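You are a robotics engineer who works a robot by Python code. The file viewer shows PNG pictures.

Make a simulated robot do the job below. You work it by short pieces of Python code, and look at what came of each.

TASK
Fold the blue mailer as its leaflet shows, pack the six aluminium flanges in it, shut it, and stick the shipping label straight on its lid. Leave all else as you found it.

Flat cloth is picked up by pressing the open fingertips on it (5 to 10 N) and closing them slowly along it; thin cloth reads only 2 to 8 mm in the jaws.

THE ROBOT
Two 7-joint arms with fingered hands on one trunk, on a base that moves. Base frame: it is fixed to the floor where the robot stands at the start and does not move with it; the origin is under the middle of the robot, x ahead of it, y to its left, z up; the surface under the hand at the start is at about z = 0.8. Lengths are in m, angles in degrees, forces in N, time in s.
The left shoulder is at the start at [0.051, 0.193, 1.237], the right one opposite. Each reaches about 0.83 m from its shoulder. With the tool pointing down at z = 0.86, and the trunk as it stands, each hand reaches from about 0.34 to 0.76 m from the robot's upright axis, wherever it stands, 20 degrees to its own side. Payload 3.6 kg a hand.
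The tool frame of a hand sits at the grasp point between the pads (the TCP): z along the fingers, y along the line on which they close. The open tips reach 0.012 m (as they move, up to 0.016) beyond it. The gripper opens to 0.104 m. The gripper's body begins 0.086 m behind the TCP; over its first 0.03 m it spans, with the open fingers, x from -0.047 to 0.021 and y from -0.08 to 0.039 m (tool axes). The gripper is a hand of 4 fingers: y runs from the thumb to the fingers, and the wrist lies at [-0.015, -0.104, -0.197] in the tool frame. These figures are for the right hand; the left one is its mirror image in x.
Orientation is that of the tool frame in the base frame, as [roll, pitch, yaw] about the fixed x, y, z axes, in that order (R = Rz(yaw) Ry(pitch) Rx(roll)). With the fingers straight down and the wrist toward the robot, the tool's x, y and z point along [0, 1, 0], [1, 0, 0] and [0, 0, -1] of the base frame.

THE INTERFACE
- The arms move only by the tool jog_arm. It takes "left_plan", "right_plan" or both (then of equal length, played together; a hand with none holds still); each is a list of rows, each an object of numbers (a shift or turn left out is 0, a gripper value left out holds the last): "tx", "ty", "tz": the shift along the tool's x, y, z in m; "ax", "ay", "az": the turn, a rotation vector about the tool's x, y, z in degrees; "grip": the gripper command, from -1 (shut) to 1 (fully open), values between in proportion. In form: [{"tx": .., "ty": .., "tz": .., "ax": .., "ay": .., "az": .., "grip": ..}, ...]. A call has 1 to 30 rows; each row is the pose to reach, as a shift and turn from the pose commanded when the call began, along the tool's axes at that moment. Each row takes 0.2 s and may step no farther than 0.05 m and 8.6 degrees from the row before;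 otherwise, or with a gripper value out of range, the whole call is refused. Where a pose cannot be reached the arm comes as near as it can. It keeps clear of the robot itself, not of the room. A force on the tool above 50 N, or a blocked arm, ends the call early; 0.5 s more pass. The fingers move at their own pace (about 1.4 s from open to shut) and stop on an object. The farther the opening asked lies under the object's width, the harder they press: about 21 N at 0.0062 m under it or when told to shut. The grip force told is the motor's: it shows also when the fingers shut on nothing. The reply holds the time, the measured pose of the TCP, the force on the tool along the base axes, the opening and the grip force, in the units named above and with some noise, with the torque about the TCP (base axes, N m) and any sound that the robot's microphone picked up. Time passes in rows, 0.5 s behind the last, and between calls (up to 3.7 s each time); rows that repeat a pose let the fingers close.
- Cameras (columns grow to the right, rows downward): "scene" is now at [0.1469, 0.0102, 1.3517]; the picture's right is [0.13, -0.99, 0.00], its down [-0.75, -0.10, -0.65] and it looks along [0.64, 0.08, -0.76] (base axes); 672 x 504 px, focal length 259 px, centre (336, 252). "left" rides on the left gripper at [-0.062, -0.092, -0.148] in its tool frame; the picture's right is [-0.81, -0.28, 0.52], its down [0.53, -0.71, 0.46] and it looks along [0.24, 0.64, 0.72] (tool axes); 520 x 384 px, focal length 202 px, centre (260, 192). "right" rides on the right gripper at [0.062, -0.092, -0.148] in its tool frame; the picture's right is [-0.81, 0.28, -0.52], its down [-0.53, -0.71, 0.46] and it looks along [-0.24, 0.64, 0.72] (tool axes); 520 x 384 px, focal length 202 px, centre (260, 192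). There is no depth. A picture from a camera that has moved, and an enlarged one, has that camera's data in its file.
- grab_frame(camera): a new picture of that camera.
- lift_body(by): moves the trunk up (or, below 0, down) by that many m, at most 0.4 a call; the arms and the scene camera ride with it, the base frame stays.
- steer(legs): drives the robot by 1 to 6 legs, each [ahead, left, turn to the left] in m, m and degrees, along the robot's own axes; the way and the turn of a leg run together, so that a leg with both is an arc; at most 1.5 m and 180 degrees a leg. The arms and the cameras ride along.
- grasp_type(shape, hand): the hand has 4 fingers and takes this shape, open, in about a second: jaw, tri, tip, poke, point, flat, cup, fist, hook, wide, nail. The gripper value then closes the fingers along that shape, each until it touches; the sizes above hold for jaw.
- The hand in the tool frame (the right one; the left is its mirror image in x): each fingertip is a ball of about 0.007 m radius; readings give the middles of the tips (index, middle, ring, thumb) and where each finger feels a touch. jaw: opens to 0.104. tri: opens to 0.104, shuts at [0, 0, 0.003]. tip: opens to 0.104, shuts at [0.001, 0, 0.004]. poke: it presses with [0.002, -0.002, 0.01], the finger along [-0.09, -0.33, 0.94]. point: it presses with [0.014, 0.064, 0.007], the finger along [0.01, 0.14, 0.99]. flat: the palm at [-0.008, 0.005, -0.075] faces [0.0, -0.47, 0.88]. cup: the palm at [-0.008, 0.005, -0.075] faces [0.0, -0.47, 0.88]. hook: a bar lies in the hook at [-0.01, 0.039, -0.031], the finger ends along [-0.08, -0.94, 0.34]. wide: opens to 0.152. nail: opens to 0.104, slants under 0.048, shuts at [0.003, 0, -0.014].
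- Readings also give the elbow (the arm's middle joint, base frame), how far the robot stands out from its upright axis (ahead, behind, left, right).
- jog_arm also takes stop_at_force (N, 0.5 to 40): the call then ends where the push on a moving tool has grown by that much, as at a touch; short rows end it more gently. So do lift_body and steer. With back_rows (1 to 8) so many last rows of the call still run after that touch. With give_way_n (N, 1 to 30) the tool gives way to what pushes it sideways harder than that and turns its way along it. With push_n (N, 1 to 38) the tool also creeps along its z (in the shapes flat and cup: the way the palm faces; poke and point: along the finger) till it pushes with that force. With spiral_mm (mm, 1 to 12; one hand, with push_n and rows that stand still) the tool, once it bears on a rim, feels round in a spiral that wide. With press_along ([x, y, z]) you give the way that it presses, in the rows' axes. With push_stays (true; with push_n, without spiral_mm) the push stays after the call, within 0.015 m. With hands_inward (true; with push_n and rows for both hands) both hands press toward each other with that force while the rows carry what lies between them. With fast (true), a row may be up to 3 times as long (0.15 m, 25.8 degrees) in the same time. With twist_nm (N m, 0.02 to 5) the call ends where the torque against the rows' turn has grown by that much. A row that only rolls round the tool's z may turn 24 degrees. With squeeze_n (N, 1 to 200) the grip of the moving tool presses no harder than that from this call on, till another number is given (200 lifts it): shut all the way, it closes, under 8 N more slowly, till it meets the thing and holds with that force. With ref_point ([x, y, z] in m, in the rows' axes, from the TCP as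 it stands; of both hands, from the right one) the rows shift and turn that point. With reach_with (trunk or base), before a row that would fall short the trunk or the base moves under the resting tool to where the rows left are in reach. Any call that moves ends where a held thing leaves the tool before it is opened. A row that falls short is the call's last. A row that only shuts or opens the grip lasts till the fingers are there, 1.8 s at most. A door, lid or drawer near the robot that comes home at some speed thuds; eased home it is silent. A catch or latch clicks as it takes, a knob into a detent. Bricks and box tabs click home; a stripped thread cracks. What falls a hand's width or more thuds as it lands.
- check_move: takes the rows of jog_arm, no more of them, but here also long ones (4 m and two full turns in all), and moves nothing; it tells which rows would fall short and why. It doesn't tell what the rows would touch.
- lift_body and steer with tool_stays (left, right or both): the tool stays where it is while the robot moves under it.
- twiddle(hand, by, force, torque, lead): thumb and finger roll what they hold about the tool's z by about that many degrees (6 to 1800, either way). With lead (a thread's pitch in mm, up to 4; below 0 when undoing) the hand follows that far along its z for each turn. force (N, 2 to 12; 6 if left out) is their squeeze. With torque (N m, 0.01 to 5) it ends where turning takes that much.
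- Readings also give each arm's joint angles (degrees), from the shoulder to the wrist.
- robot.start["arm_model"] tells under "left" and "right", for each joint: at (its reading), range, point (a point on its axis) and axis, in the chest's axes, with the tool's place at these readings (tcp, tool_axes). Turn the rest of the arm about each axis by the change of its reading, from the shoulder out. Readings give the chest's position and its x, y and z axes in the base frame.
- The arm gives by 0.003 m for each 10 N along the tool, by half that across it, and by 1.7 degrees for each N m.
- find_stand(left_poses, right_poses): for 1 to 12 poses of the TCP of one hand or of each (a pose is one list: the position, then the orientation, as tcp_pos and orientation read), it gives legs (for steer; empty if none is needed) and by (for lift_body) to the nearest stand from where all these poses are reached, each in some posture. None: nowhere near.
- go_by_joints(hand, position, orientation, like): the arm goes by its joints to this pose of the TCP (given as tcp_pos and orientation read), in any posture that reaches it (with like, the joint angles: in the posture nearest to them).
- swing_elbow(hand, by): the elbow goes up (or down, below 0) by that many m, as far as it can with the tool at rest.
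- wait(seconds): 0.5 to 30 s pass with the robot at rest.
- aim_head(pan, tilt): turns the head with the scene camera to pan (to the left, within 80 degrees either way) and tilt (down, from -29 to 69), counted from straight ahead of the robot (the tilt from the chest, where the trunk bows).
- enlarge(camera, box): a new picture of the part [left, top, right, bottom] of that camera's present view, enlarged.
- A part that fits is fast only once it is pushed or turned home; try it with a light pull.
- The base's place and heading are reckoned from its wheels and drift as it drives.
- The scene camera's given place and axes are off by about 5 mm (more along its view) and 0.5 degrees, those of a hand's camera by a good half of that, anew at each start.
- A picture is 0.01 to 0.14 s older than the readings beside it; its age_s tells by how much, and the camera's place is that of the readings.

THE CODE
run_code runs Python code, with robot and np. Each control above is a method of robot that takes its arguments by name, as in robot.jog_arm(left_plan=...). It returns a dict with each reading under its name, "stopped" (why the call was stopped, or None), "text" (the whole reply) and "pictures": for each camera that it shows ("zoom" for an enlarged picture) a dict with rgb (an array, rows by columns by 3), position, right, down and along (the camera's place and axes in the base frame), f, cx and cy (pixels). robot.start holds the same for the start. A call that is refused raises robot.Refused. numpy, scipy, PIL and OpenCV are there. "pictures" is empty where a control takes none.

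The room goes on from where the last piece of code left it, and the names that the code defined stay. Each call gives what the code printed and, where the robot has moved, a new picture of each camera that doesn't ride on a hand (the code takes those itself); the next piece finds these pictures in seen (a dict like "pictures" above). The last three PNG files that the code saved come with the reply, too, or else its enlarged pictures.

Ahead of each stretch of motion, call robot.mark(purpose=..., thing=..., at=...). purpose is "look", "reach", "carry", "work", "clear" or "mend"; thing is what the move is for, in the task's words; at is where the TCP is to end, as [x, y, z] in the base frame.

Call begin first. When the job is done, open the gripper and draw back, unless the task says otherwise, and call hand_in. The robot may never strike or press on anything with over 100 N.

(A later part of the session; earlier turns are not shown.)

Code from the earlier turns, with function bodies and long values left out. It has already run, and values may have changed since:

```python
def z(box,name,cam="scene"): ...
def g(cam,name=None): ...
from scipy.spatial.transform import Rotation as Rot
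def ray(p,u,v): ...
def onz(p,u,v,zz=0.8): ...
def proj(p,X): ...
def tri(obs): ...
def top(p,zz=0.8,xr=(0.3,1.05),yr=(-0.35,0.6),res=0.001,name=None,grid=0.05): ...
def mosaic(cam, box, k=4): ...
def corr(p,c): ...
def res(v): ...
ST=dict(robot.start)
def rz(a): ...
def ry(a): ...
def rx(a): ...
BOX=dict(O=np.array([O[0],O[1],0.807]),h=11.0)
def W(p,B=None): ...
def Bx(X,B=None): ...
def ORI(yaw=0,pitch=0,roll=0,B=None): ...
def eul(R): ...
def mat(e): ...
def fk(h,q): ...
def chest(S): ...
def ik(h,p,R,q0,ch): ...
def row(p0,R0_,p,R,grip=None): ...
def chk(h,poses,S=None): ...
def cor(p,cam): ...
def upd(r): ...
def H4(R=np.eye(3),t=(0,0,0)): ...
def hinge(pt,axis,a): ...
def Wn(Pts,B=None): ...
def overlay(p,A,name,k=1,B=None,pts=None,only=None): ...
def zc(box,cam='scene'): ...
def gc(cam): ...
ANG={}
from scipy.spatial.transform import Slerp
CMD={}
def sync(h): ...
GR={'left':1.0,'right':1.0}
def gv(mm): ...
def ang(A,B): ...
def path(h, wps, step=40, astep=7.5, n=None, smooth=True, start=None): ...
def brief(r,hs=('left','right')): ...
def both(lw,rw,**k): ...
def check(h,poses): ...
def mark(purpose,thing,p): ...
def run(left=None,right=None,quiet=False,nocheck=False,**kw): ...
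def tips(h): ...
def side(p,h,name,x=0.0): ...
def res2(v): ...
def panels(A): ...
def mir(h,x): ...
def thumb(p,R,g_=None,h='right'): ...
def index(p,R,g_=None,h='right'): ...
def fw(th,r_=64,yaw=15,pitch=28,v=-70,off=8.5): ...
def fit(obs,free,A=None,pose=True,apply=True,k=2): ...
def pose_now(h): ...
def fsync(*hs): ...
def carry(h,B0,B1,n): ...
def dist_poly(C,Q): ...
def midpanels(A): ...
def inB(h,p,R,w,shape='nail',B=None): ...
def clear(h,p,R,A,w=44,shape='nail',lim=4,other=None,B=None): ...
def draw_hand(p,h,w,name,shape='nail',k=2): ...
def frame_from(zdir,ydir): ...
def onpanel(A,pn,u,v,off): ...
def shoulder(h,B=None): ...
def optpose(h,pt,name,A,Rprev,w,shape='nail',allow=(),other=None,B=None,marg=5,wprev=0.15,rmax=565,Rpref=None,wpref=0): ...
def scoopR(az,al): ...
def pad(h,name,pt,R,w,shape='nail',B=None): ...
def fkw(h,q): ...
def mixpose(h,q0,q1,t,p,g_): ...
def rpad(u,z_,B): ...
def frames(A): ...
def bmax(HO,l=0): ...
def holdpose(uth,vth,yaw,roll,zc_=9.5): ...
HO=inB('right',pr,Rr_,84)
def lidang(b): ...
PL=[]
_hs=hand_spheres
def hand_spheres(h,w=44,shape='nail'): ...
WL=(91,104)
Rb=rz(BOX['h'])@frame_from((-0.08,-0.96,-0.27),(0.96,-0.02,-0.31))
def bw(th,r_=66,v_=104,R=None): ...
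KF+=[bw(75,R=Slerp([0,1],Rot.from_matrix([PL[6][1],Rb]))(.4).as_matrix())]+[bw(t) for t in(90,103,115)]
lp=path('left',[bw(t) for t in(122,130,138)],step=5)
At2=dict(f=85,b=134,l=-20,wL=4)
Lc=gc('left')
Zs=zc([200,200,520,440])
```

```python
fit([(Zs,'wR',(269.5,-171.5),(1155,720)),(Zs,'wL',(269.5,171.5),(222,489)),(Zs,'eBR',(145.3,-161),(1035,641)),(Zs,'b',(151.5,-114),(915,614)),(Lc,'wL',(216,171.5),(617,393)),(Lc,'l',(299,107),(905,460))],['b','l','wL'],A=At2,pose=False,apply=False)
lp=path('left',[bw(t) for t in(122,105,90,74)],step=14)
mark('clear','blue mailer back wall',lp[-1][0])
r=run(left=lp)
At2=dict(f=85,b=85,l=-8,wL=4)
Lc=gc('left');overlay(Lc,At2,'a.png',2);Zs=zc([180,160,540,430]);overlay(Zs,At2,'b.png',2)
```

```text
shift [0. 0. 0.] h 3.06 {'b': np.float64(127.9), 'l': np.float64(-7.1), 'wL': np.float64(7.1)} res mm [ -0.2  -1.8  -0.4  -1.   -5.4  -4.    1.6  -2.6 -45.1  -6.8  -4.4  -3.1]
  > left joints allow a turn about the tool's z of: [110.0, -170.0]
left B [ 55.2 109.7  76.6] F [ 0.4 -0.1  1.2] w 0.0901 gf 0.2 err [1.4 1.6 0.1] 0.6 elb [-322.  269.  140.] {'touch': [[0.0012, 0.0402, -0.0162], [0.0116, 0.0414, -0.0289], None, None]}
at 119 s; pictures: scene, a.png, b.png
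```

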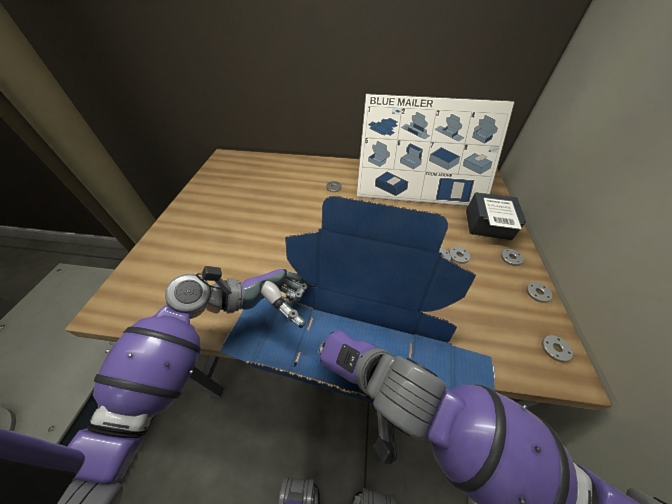

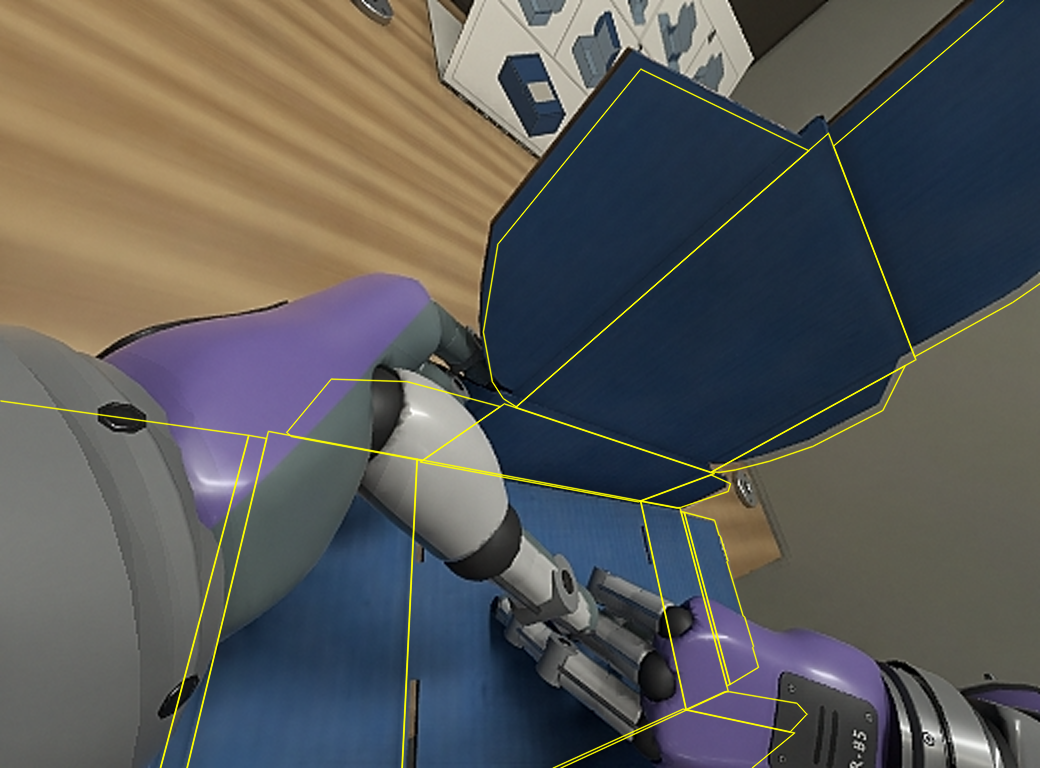

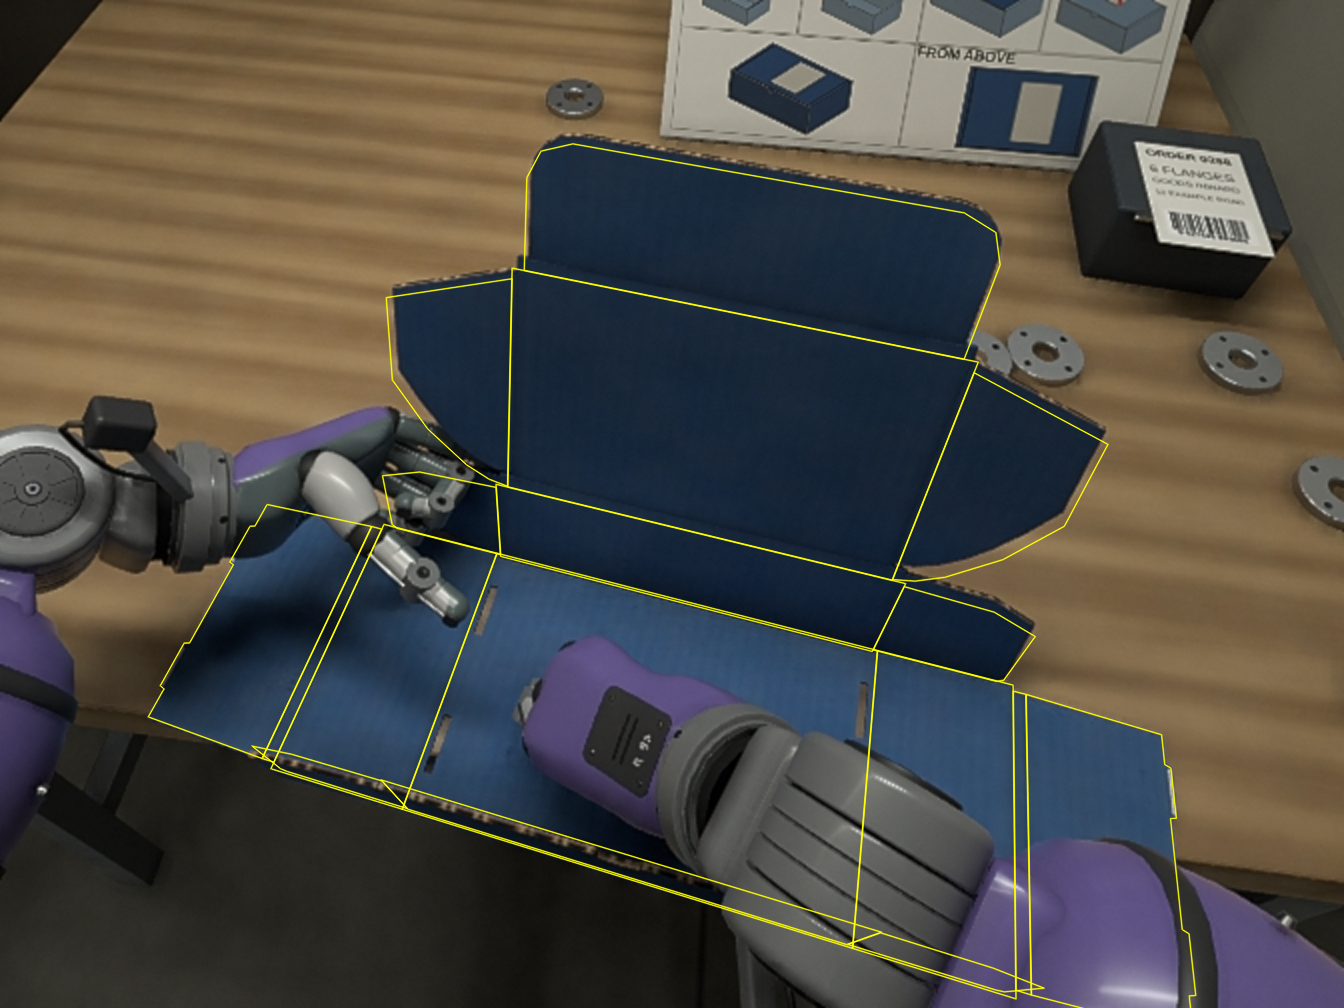

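```python
mark('work','blue mailer back wall',bw(144)[0])
lp=path('left',[bw(t,67,101) for t in(90,105,120,133)],step=14)
r=run(left=lp,quiet=True)
r=run(left=path('left',[bw(140,67,100),bw(147,67,100)],step=5),stop_at_force=7)
print(ST['right_contact_force'],Bx(tips('left'))[0])
Zs1=zc([200,200,520,440]);overlay(Zs1,dict(f=85,b=138,l=-18,wL=6),'c.png',2)
lp=path('left',[bw(t,67,102) for t in(125,105,86)],step=14)
r=run(left=lp)
At2=dict(f=85,b=88,l=-12,wL=6)
Lc=gc('left');overlay(Lc,At2,'a.png',2);Zs=zc([180,160,540,430]);overlay(Zs,At2,'b.png',2)
```

```text
STOPPED: stopped in row 4 (left hand): the force on the tool changed by as much as was asked; the commanded pose now lies on the row's line, as far along as the tool got
  > left joints allow a turn about the tool's z of: [170.0, -190.0]
  > stopped in row 4 (left hand): the force on the tool changed by as much as was asked; the commanded pose now lies on the row's line, as far along as the tool got
left B [-16.9 107.1  66. ] F [ 6.8 -1.1  4.1] w 0.0916 gf 0.1 err [ 1.  -0.1  0.6] 0.0 elb [-393.  257.  152.] {'touch': [[0.0038, 0.051, 0.0047], None, None, None]}
[-1.7, -2.0, 22.9] [ 34.1221 104.0881  50.0869]
  > left joints allow a turn about the tool's z of: [120.0, -180.0]
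left B [ 39.5 103.6  77.4] F [-0.1 -0.8  0.9] w 0.0888 gf 0.0 err [-1.  -2.5 -4.2] 1.7 elb [-333.  267.  143.] {'touch': [[0.0012, 0.0414, -0.0268], [0.0096, 0.0413, -0.03], None, None]}
at 126 s; pictures: scene, c.png, a.png, b.png
```

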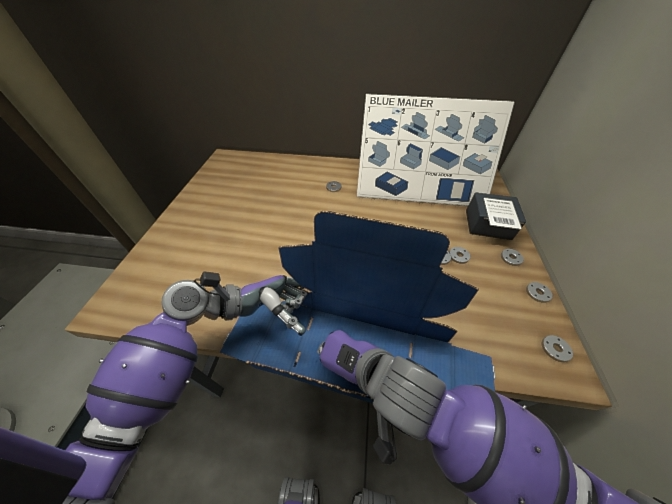

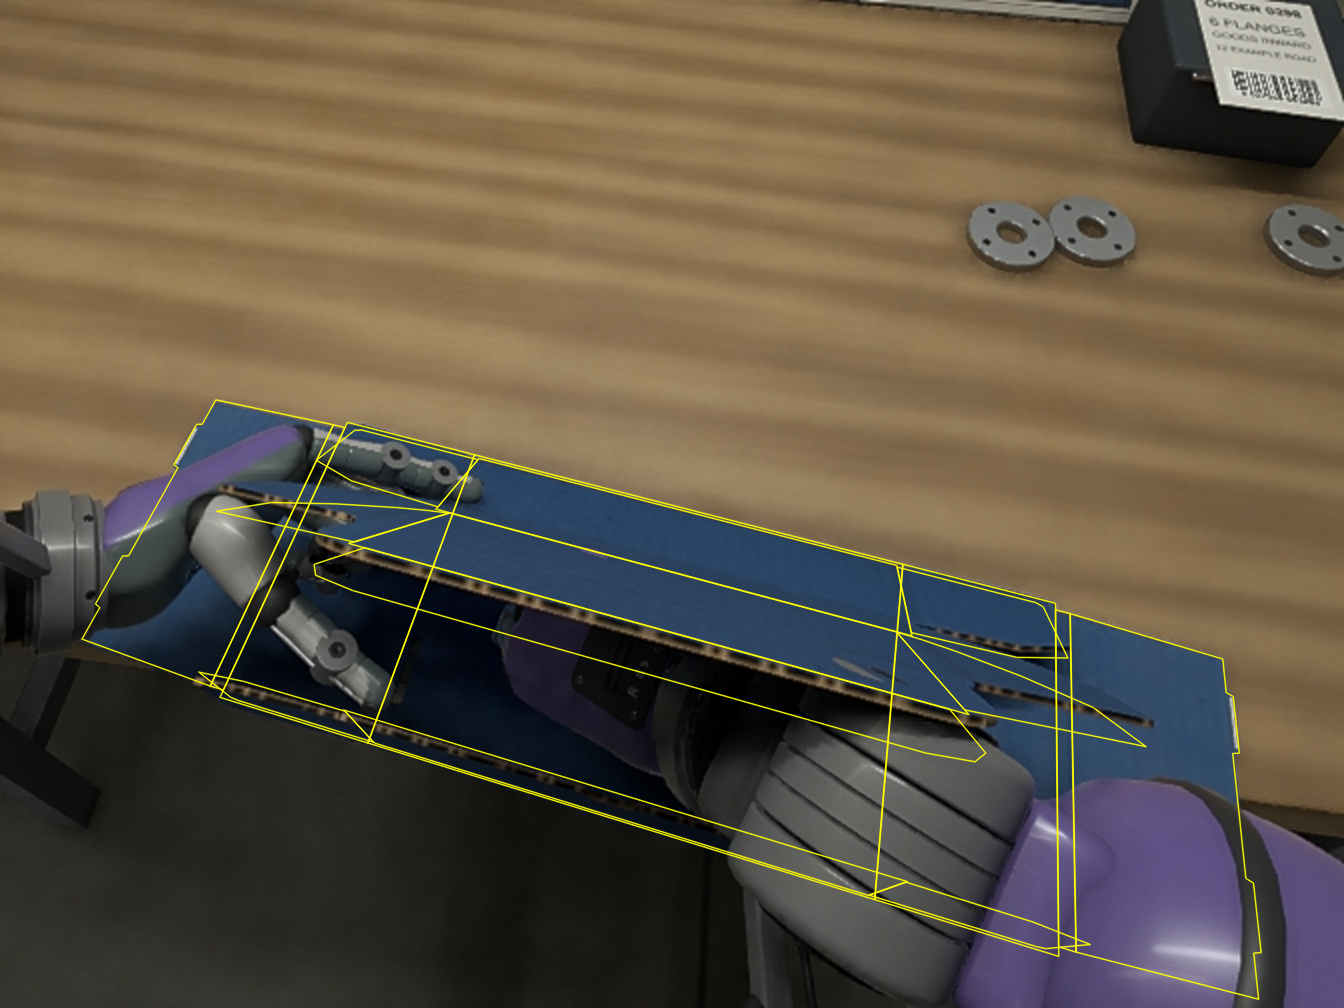

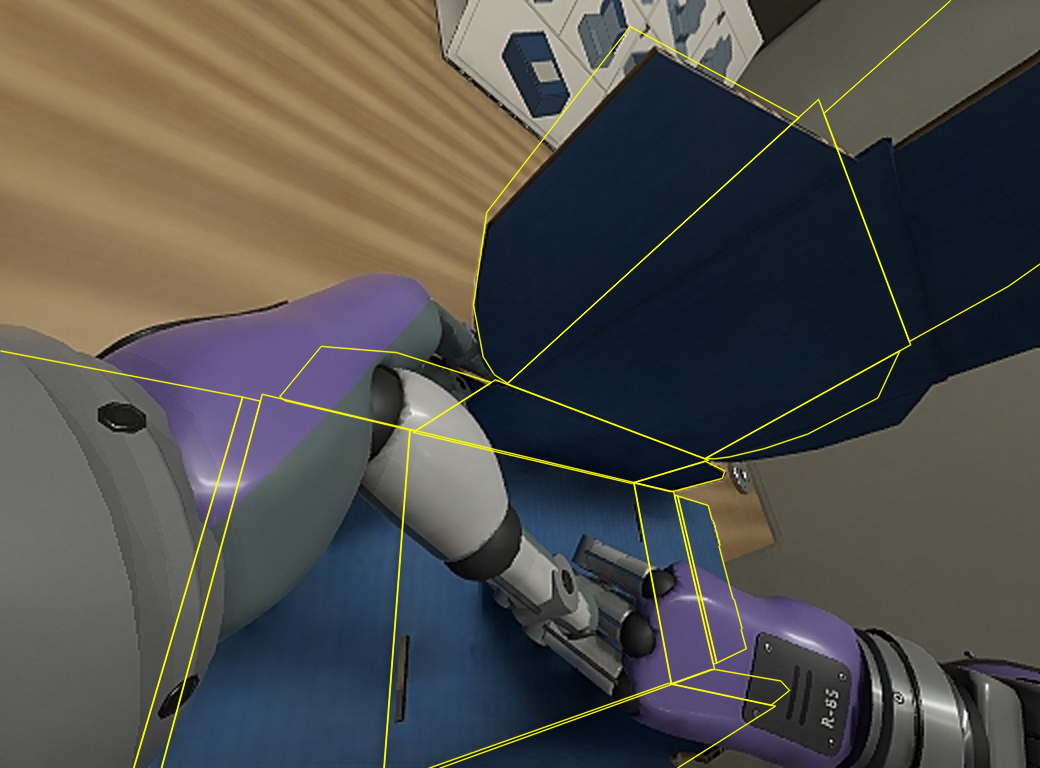

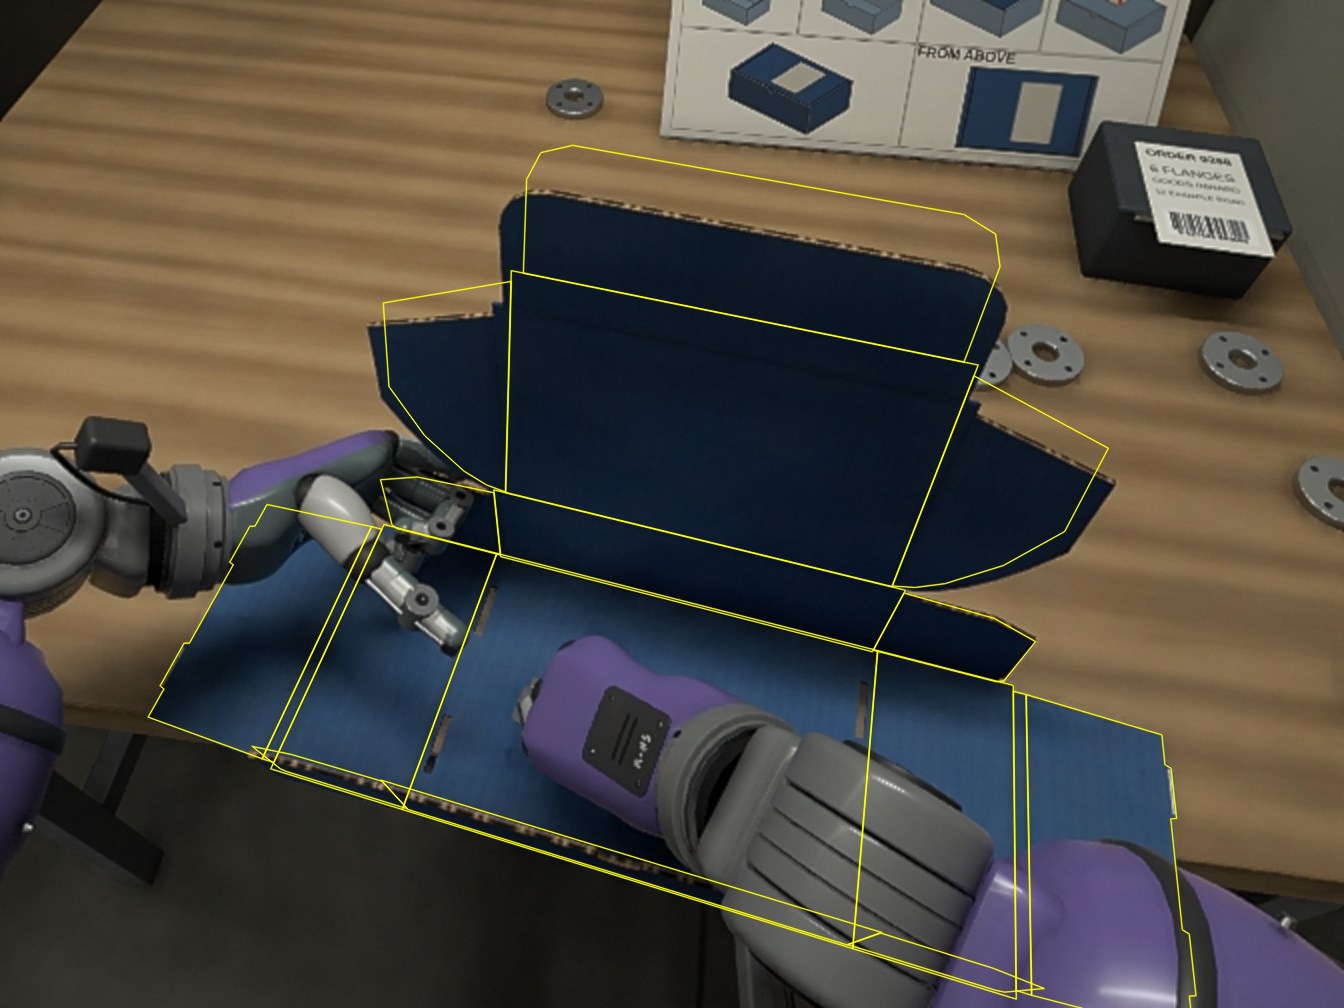

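```python
fit([(Zs,'wR',(269.5,-171.5),(1115,483)),(Zs,'wL',(269.5,171.5),(368,325)),(Zs,'eBR',(132.4,-186),(1035,641)),(Zs,'b',(151.5,-114),(905,592)),(Zs,'l',(299,107),(493,303)),(Zs,'l',(299,-107),(979,403)),(Zs,'t',(368,81),(552,191)),(Lc,'wL',(216,171.5),(488,229)),(Lc,'wL',(269.5,171.5),(656,49)),(Lc,'l',(299,107),(890,139)),(Zs,'f',(-150.5,114),(381,785))],['b','l','wL','t','f'],A=At2,pose=False)
fsync('left');WL=(90,104)
def ipose(h,pt,R,w,g_): return pad(h,'ipad',pt,R,w)[:2]+(g_,)
def tpose(h,pt,R,w,g_): return pad(h,'tpad',pt,R,w)[:2]+(g_,)
def earpt(n,e,rad=58,zz=46,off=8,A=None):
    A=dict(A or ANG);A[n]=e;s=1 if n[-1]=='L' else -1;sg=1 if n[1]=='B' else -1
    return onpanel(A,n,sg*(77+zz),s*(114+rad),off)
hp,hR=holdpose(-8,-88,76,0,8);HO2=inB('right',hp,hR,84);print(clear('right',hp,hR,dict(ANG,eBL=135,eFL=135),84))
for e in(0,30,60,90,115,138):
    A=dict(ANG,eBL=e);R=ORI(-75,22-10*min(1,e/90));k_=ipose('left',earpt('eBL',e),R,WL,1.0)
    print('B',e,np.round(earpt('eBL',e)),clear('left',k_[0],R,A,WL,other=HO2,lim=5))
for e in(0,30,60,90,115,138):
    A=dict(ANG,eBL=90,eFL=e);R=ORI(-75-15*min(1,e/90),22-10*min(1,e/90),8);k_=ipose('left',earpt('eFL',e),R,WL,1.0)
    print('F',e,np.round(earpt('eFL',e)),clear('left',k_[0],R,A,WL,other=HO2,lim=5),np.round(ik('left',k_[0],R,np.array([30,20,-5,100,50,-80,-50.]),chest(ST))[0]))
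print(Bx(CMD['left'][0]+CMD['left'][1]@np.array([0,0.051,0.004])))
```

```text
shift [0. 0. 0.] h 3.06 {'b': np.float64(88.2), 'l': np.float64(-2.1), 'wL': np.float64(1.9), 't': np.float64(-1.8), 'f': np.float64(83.5)} res mm [-0.1  0.3  0.3 -0.1  0.3  0.6  0.2 -0.7 -0.1  0.6  0.5  1.4 -1.6 -0.8 -0.5 -0.1 -1.2  1.4 -3.9  0.9 -0.7 -0.3]
{'tpad/base': 1, 'ipad/base': 0, 'tpad/table': 3, 'ipad/table': 2}
Traceback (most recent call last):
  File "code60", line 10, in <module>
    A=dict(ANG,eBL=e);R=ORI(-75,22-10*min(1,e/90));k_=ipose('left',earpt('eBL',e),R,WL,1.0)
                                                      ~~~~~^^^^^^^^^^^^^^^^^^^^^^^^^^^^^^^^
  File "code60", line 3, in ipose
    def ipose(h,pt,R,w,g_): return pad(h,'ipad',pt,R,w)[:2]+(g_,)
                                   ~~~^^^^^^^^^^^^^^^^^
  File "code33", line 2, in pad
    N,C,Rr=hand_spheres(h,w,shape);return (W(pt,B)-R@C[N==name][0]/1000,R,gv(w))
                                                                          ~~^^^
  File "code13", line 9, in gv
    def gv(mm): return float(np.clip(mm/52-1,-1,1))
                                     ~~^~~
TypeError: unsupported operand type(s) for /: 'tuple' and 'int'
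at 128 s; pictures: none, as the robot has not moved
```

```python
def ipose(h,pt,R,w,g_,name='ipad',shape='nail'):
    N,C,Rr=hand_spheres(h,w,shape);return (W(pt)-R@C[N==name][0]/1000,R,g_)
def tpose(h,pt,R,w,g_): return ipose(h,pt,R,w,g_,'tpad')
for e in(0,30,60,90,115,138):
    A=dict(ANG,eBL=e);R=ORI(-75,22-10*min(1,e/90));k_=ipose('left',earpt('eBL',e),R,WL,1.0)
    print('B',e,np.round(earpt('eBL',e)),clear('left',k_[0],R,A,WL,other=HO2,lim=5))
for e in(0,30,60,90,115,138):
    A=dict(ANG,eBL=90,eFL=e);R=ORI(-75-15*min(1,e/90),22-10*min(1,e/90),8);k_=ipose('left',earpt('eFL',e),R,WL,1.0)
    print('F',e,np.round(earpt('eFL',e)),clear('left',k_[0],R,A,WL,other=HO2,lim=5),np.round(ik('left',k_[0],R,np.array([30,20,-5,100,50,-80,-50.]),chest(ST))[0]))
print(Bx(CMD['left'][0]+CMD['left'][1]@np.array([0,0.051,0.004])))
```

```text
B 0 [ 87. 174.  45.] {'imid/eBL': -1, 'idist/eBL': -1, 'ipad/eBL': 0, 'tpad/iL': -2, 'tpad/table': 0}
B 30 [ 57. 170.  46.] {'imid/eBL': -1, 'idist/eBL': -1, 'ipad/eBL': 0, 'tpad/iL': 5}
B 60 [ 32. 151.  47.] {'imid/eBL': -1, 'idist/eBL': -1, 'ipad/eBL': 0}
B 90 [ 21. 123.  47.] {'imid/eBL': -2, 'idist/eBL': -2, 'ipad/eBL': 0}
B 115 [23. 98. 47.] {'imid/eBL': -1, 'idist/eBL': -1, 'ipad/eBL': 0}
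B 138 [34. 77. 47.] {'imid/eBL': -1, 'idist/eBL': -1, 'ipad/eBL': 0}
F 0 [-91. 174.  44.] {'imid/eFL': 0, 'idist/eFL': 0, 'ipad/eFL': 0, 'tpad/table': -1} [ -9.  29.  21. 114.  94. -83. -93.]
F 30 [-61. 170.  48.] {'imid/eFL': 0, 'idist/eFL': 0, 'ipad/eFL': 0} [  1.  30.  17. 113.  89. -88. -89.]
F 60 [-37. 151.  50.] {'imid/eFL': -1, 'idist/eFL': -1, 'ipad/eFL': 0} [ 10.  29.  10. 112.  83. -92. -85.]
F 90 [-25. 123.  52.] {'imid/eFL': -2, 'idist/eFL': -2, 'ipad/eFL': 0} [ 16.  26.   4. 113.  77. -96. -82.]
F 115 [-27.  98.  52.] {'imid/eFL': -2, 'idist/eFL': -2, 'ipad/eFL': 0} [ 16.  25.   1. 116.  75. -94. -80.]
F 138 [-38.  77.  50.] {'imid/eFL': -1, 'idist/eFL': -1, 'ipad/eFL': 0} [ 13.  23.  -0. 119.  73. -93. -78.]
[ 88.2293 100.2023  58.6802]
at 128 s; pictures: none, as the robot has not moved
```

```python
def scan(h,pa,A,w=None,other=None,lim=2,shape='nail'):
    for i,(p,R,g_) in enumerate(pa):
        c=clear(h,p,R,A(i) if callable(A) else A,w or (g_+1)*52,shape,lim,other=other)
        if c: print(i,c)
Rc_=CMD['left'][1];G66=gv(66)
Re0=ORI(-75,16,-8)
print(np.round(rz(-BOX['h'])@Re0[:,2],2))
mid=Slerp([0,1],Rot.from_matrix([Rc_,Re0]))
lw=[ipose('left',(90,135,63),Rc_,WL,1.0),ipose('left',(95,185,68),mid(.15).as_matrix(),WL,1.0),ipose('left',(102,205,62),mid(.6).as_matrix(),80,G66),ipose('left',(97,176,38),Re0,66,G66)]
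lp=path('left',lw,step=20)
scan('left',lp,ANG,other=HO);print(len(lp),check('left',lp))
def Re(e): return ORI(-75,16+3*min(1,e/90),-8+8*min(1,e/90))
for e in(0,30,60,90,115,138):
    k_=ipose('left',earpt('eBL',e,zz=37),Re(e),66,G66);print(e,clear('left',k_[0],k_[1],dict(ANG,eBL=e),66,other=HO2,lim=4))
```

```text
[-0.06 -0.3  -0.95]
0 {'mid/eBL': 1}
17 every row is in reach
0 {'imid/eBL': 1, 'idist/eBL': 1, 'ipad/eBL': 0}
30 {'imid/eBL': 0, 'idist/eBL': 0, 'ipad/eBL': 0}
60 {'imid/eBL': 0, 'idist/eBL': 0, 'ipad/eBL': 0}
90 {'imid/eBL': 0, 'idist/eBL': 0, 'ipad/eBL': 0}
115 {'imid/eBL': 0, 'idist/eBL': 0, 'ipad/eBL': 0}
138 {'imid/eBL': 0, 'idist/eBL': 0, 'ring/eBL': 4, 'ipad/eBL': 0}
at 130 s; pictures: scene
```

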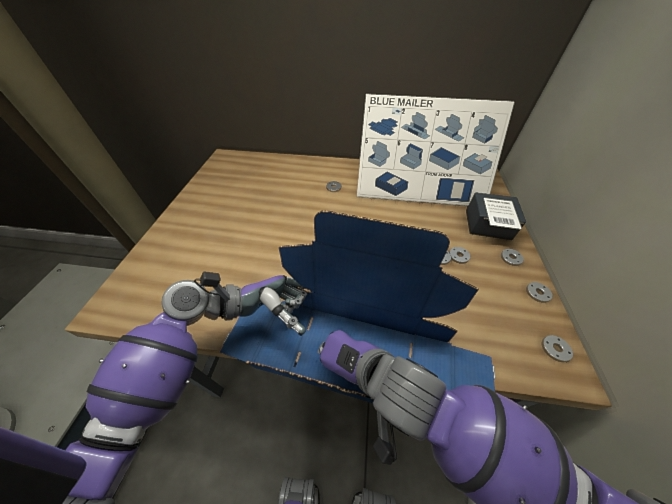

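```python
mark('reach','blue mailer ear',lp[-1][0])
r=run(left=lp)
a,b_=pose_now('right');CMD['right']=[a-np.array([0,0,0.0075]),b_]
hp,hR=holdpose(-6,-86,76,0,13)
rp=path('right',[(a+[0,0,0.009],b_,GR['right']),(hp+[0,0,0.004],hR,GR['right']),(hp,hR,GR['right'])],step=18)
scan('right',rp[1:],ANG)
mark('reach','blue mailer',hp)
r=run(right=rp)
mark('work','blue mailer',hp-[0,0,0.006])
r=run(right=[(hp,hR,GR['right'])]*5,push_n=20,push_stays=True)
print(ST['left_fingertips'],Bx(tips('left'))[0],Bx(tips('right')))
Lc=gc('left');overlay(Lc,ANG,'a.png',2);Zs=zc([180,160,540,430]);overlay(Zs,ANG,'b.png',2)
```

```text
> left joints allow a turn about the tool's z of: [110.0, -180.0]
left B [ 87.4 214.4  31.7] F [0.  0.1 0.2] w 0.0698 gf 13.1 err [-0.9  0.1  1. ] 0.3 elb [-198.  324.  192.] {}
  > right joints allow a turn about the tool's z of: [100.0, -230.0]
right B [  5.9 -38.7  12.4] F [-0.5  0.9 -0.3] w 0.0843 gf 0.1 err [-1.1 -0.8 -3.8] 0.8 elb [-136. -403.  203.] {}
  > right joints allow a turn about the tool's z of: [90.0, -230.0]
right B [  5.2 -37.8  10.6] F [-1.2 -1.4 20.2] w 0.0826 gf 0.1 err [-0.1 -0.2  6.1] 0.0 elb [-134. -397.  201.] {'mean force': [-0.82, -1.02, 16.74], 'touch': [[0.0034, 0.0536, 0.0097], None, None, [0.0029, -0.0571, 0.0091]]}
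[[-0.0011, 0.0246, -0.0004], [0.0094, -0.0021, -0.0593], [0.0248, -0.0035, -0.065], [-0.0002, -0.0249, 0.0008]] [ 92.4295 191.8563  37.5484] [[ 17.1795   9.4702   6.8706]
 [ 13.3726 -43.813   57.9913]
 [ 27.7075 -50.6849  66.1177]
 [ -8.0606 -87.3977   6.8274]]
at 138 s; pictures: scene, a.png, b.png
```

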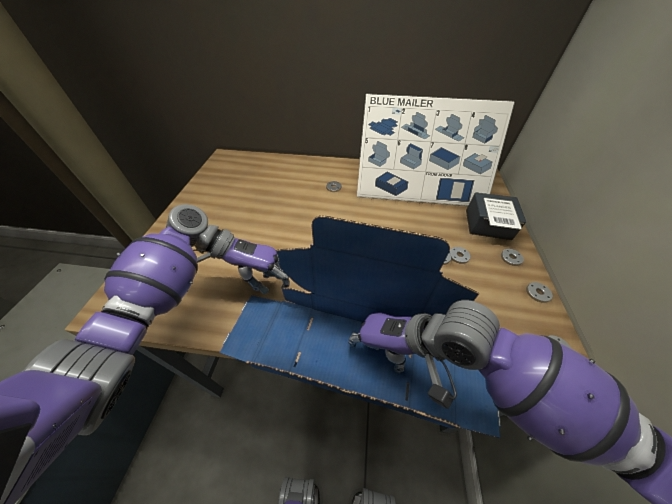

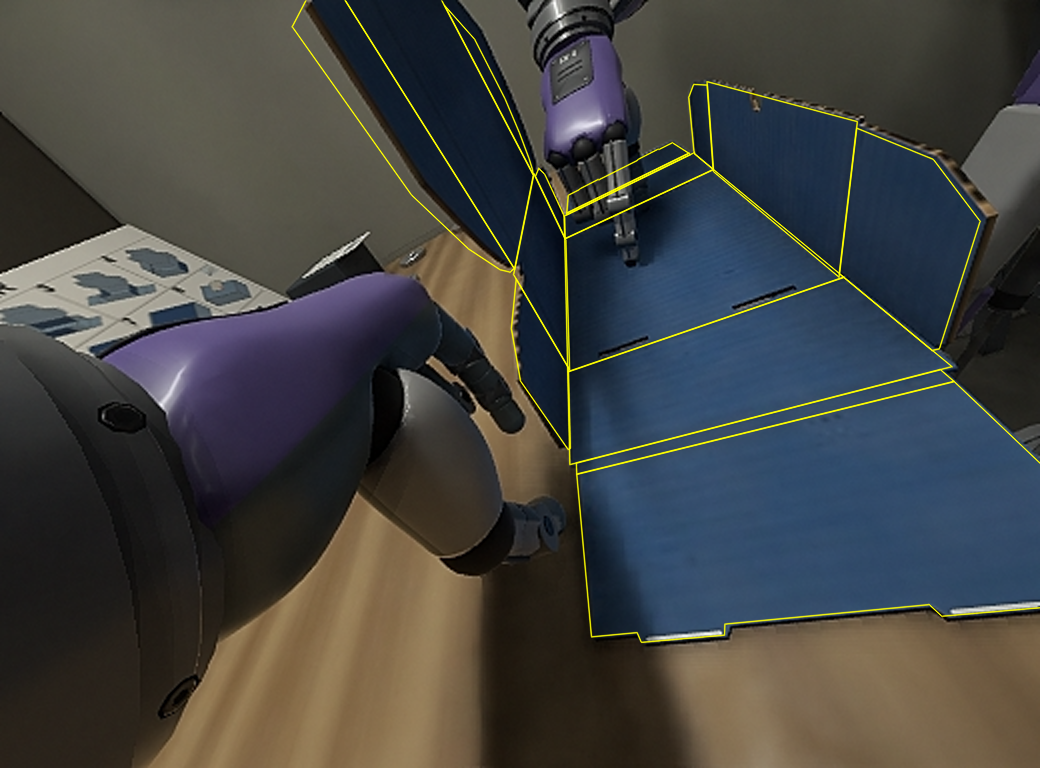

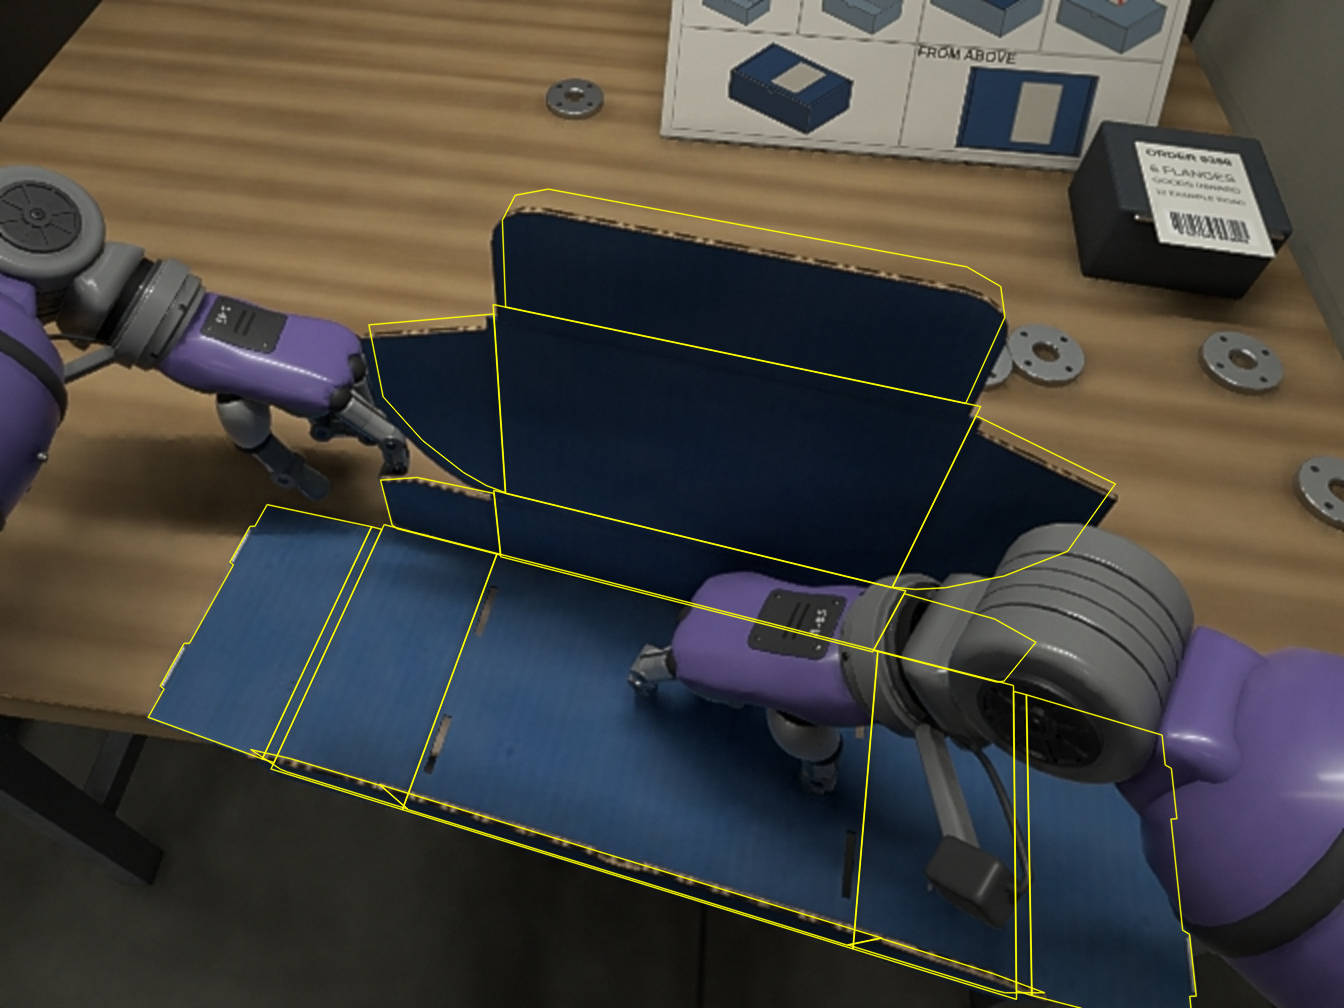

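```python
ANG.update(b=88.5,l=0)
fsync('left');G84=gv(84)
def Re(e): return ORI(-75,12+2*min(1,e/90),-8+8*min(1,e/90))
k0=ipose('left',(99,182,40),Re(0),84,G84)
pa=path('left',[k0],n=4)
mark('work','blue mailer ear',ipose('left',earpt('eBL',138,zz=40),Re(138),84,G84)[0])
r=run(left=pa)
print(ST['left_fingertips'],Bx(tips('left'))[0])
```

```text
> left joints allow a turn about the tool's z of: [110.0, -190.0]
left B [ 85.7 232.   33. ] F [ 0.8 -0.1 -0.2] w 0.0831 gf 0.0 err [-2.2  2.8 -0.6] 0.3 elb [-194.  333.  198.] {}
[[0.0, 0.0487, 0.0047], [0.0087, -0.0033, -0.0483], [0.025, -0.0067, -0.0552], [0.0003, -0.0501, 0.0026]] [ 97.8284 184.9408  38.3915]
at 139 s; pictures: scene
```

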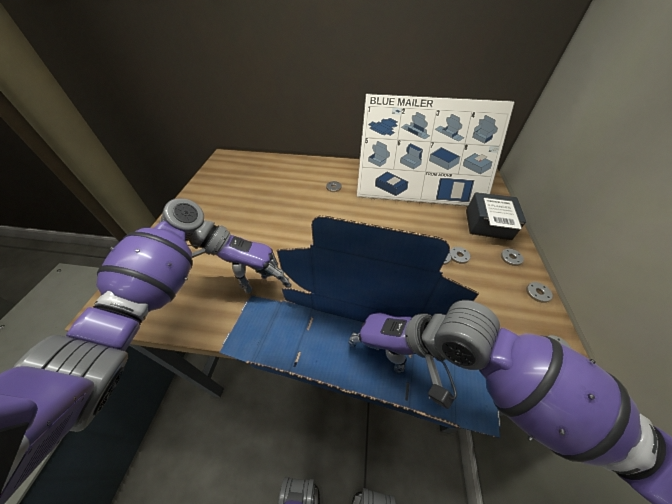

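```python
fsync('left')
es=[0,20,40,60,80,100,120,138]
KF=[ipose('left',earpt('eBL',e,zz=40,off=9),Re(e),84,G84) for e in es]
HO=inB('right',*pose_now('right'),84)
for e,k_ in zip(es,KF): print(e,clear('left',k_[0],k_[1],dict(ANG,eBL=e),84,other=HO,lim=1))
r=run(left=path('left',KF,step=16))
Zs1=zc([180,160,540,430]);overlay(Zs1,dict(ANG,eBL=138),'c.png',2)
KF=[ipose('left',earpt('eBL',e,zz=40,off=9),Re(e),84,G84) for e in(115,90,70)]
r=run(left=path('left',KF,step=22))
ANG['eBL']=90
Lc=gc('left');overlay(Lc,ANG,'a.png',2);Zs=zc([180,160,540,430]);overlay(Zs,ANG,'b.png',2)
```

```text
0 {}
20 {}
40 {'imid/eBL': 1, 'idist/eBL': 1}
60 {'imid/eBL': 0, 'idist/eBL': 0}
80 {'imid/eBL': -1, 'idist/eBL': -1}
100 {'imid/eBL': 0, 'idist/eBL': 0}
120 {'imid/eBL': 0, 'idist/eBL': 0}
138 {'imid/eBL': 0, 'idist/eBL': 0}
  > left joints allow a turn about the tool's z of: [210.0, -80.0]
left B [ 24.1 130.8  32.3] F [ 0.2 16.3 -3.3] w 0.0819 gf 0.0 err [ 2.7  6.3 -0.3] 1.1 elb [-289.  308.  158.] {'touch': [[-0.0085, 0.0435, -0.0643], None, None, None]}
  > left joints allow a turn about the tool's z of: [150.0, -110.0]
left B [ 16.7 190.5  33.2] F [ 0.2  0.4 -0.1] w 0.0842 gf 0.2 err [ 1.3 -0.   0.1] 0.5 elb [-292.  336.  179.] {}
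at 143 s; pictures: scene, c.png, a.png, b.png
```

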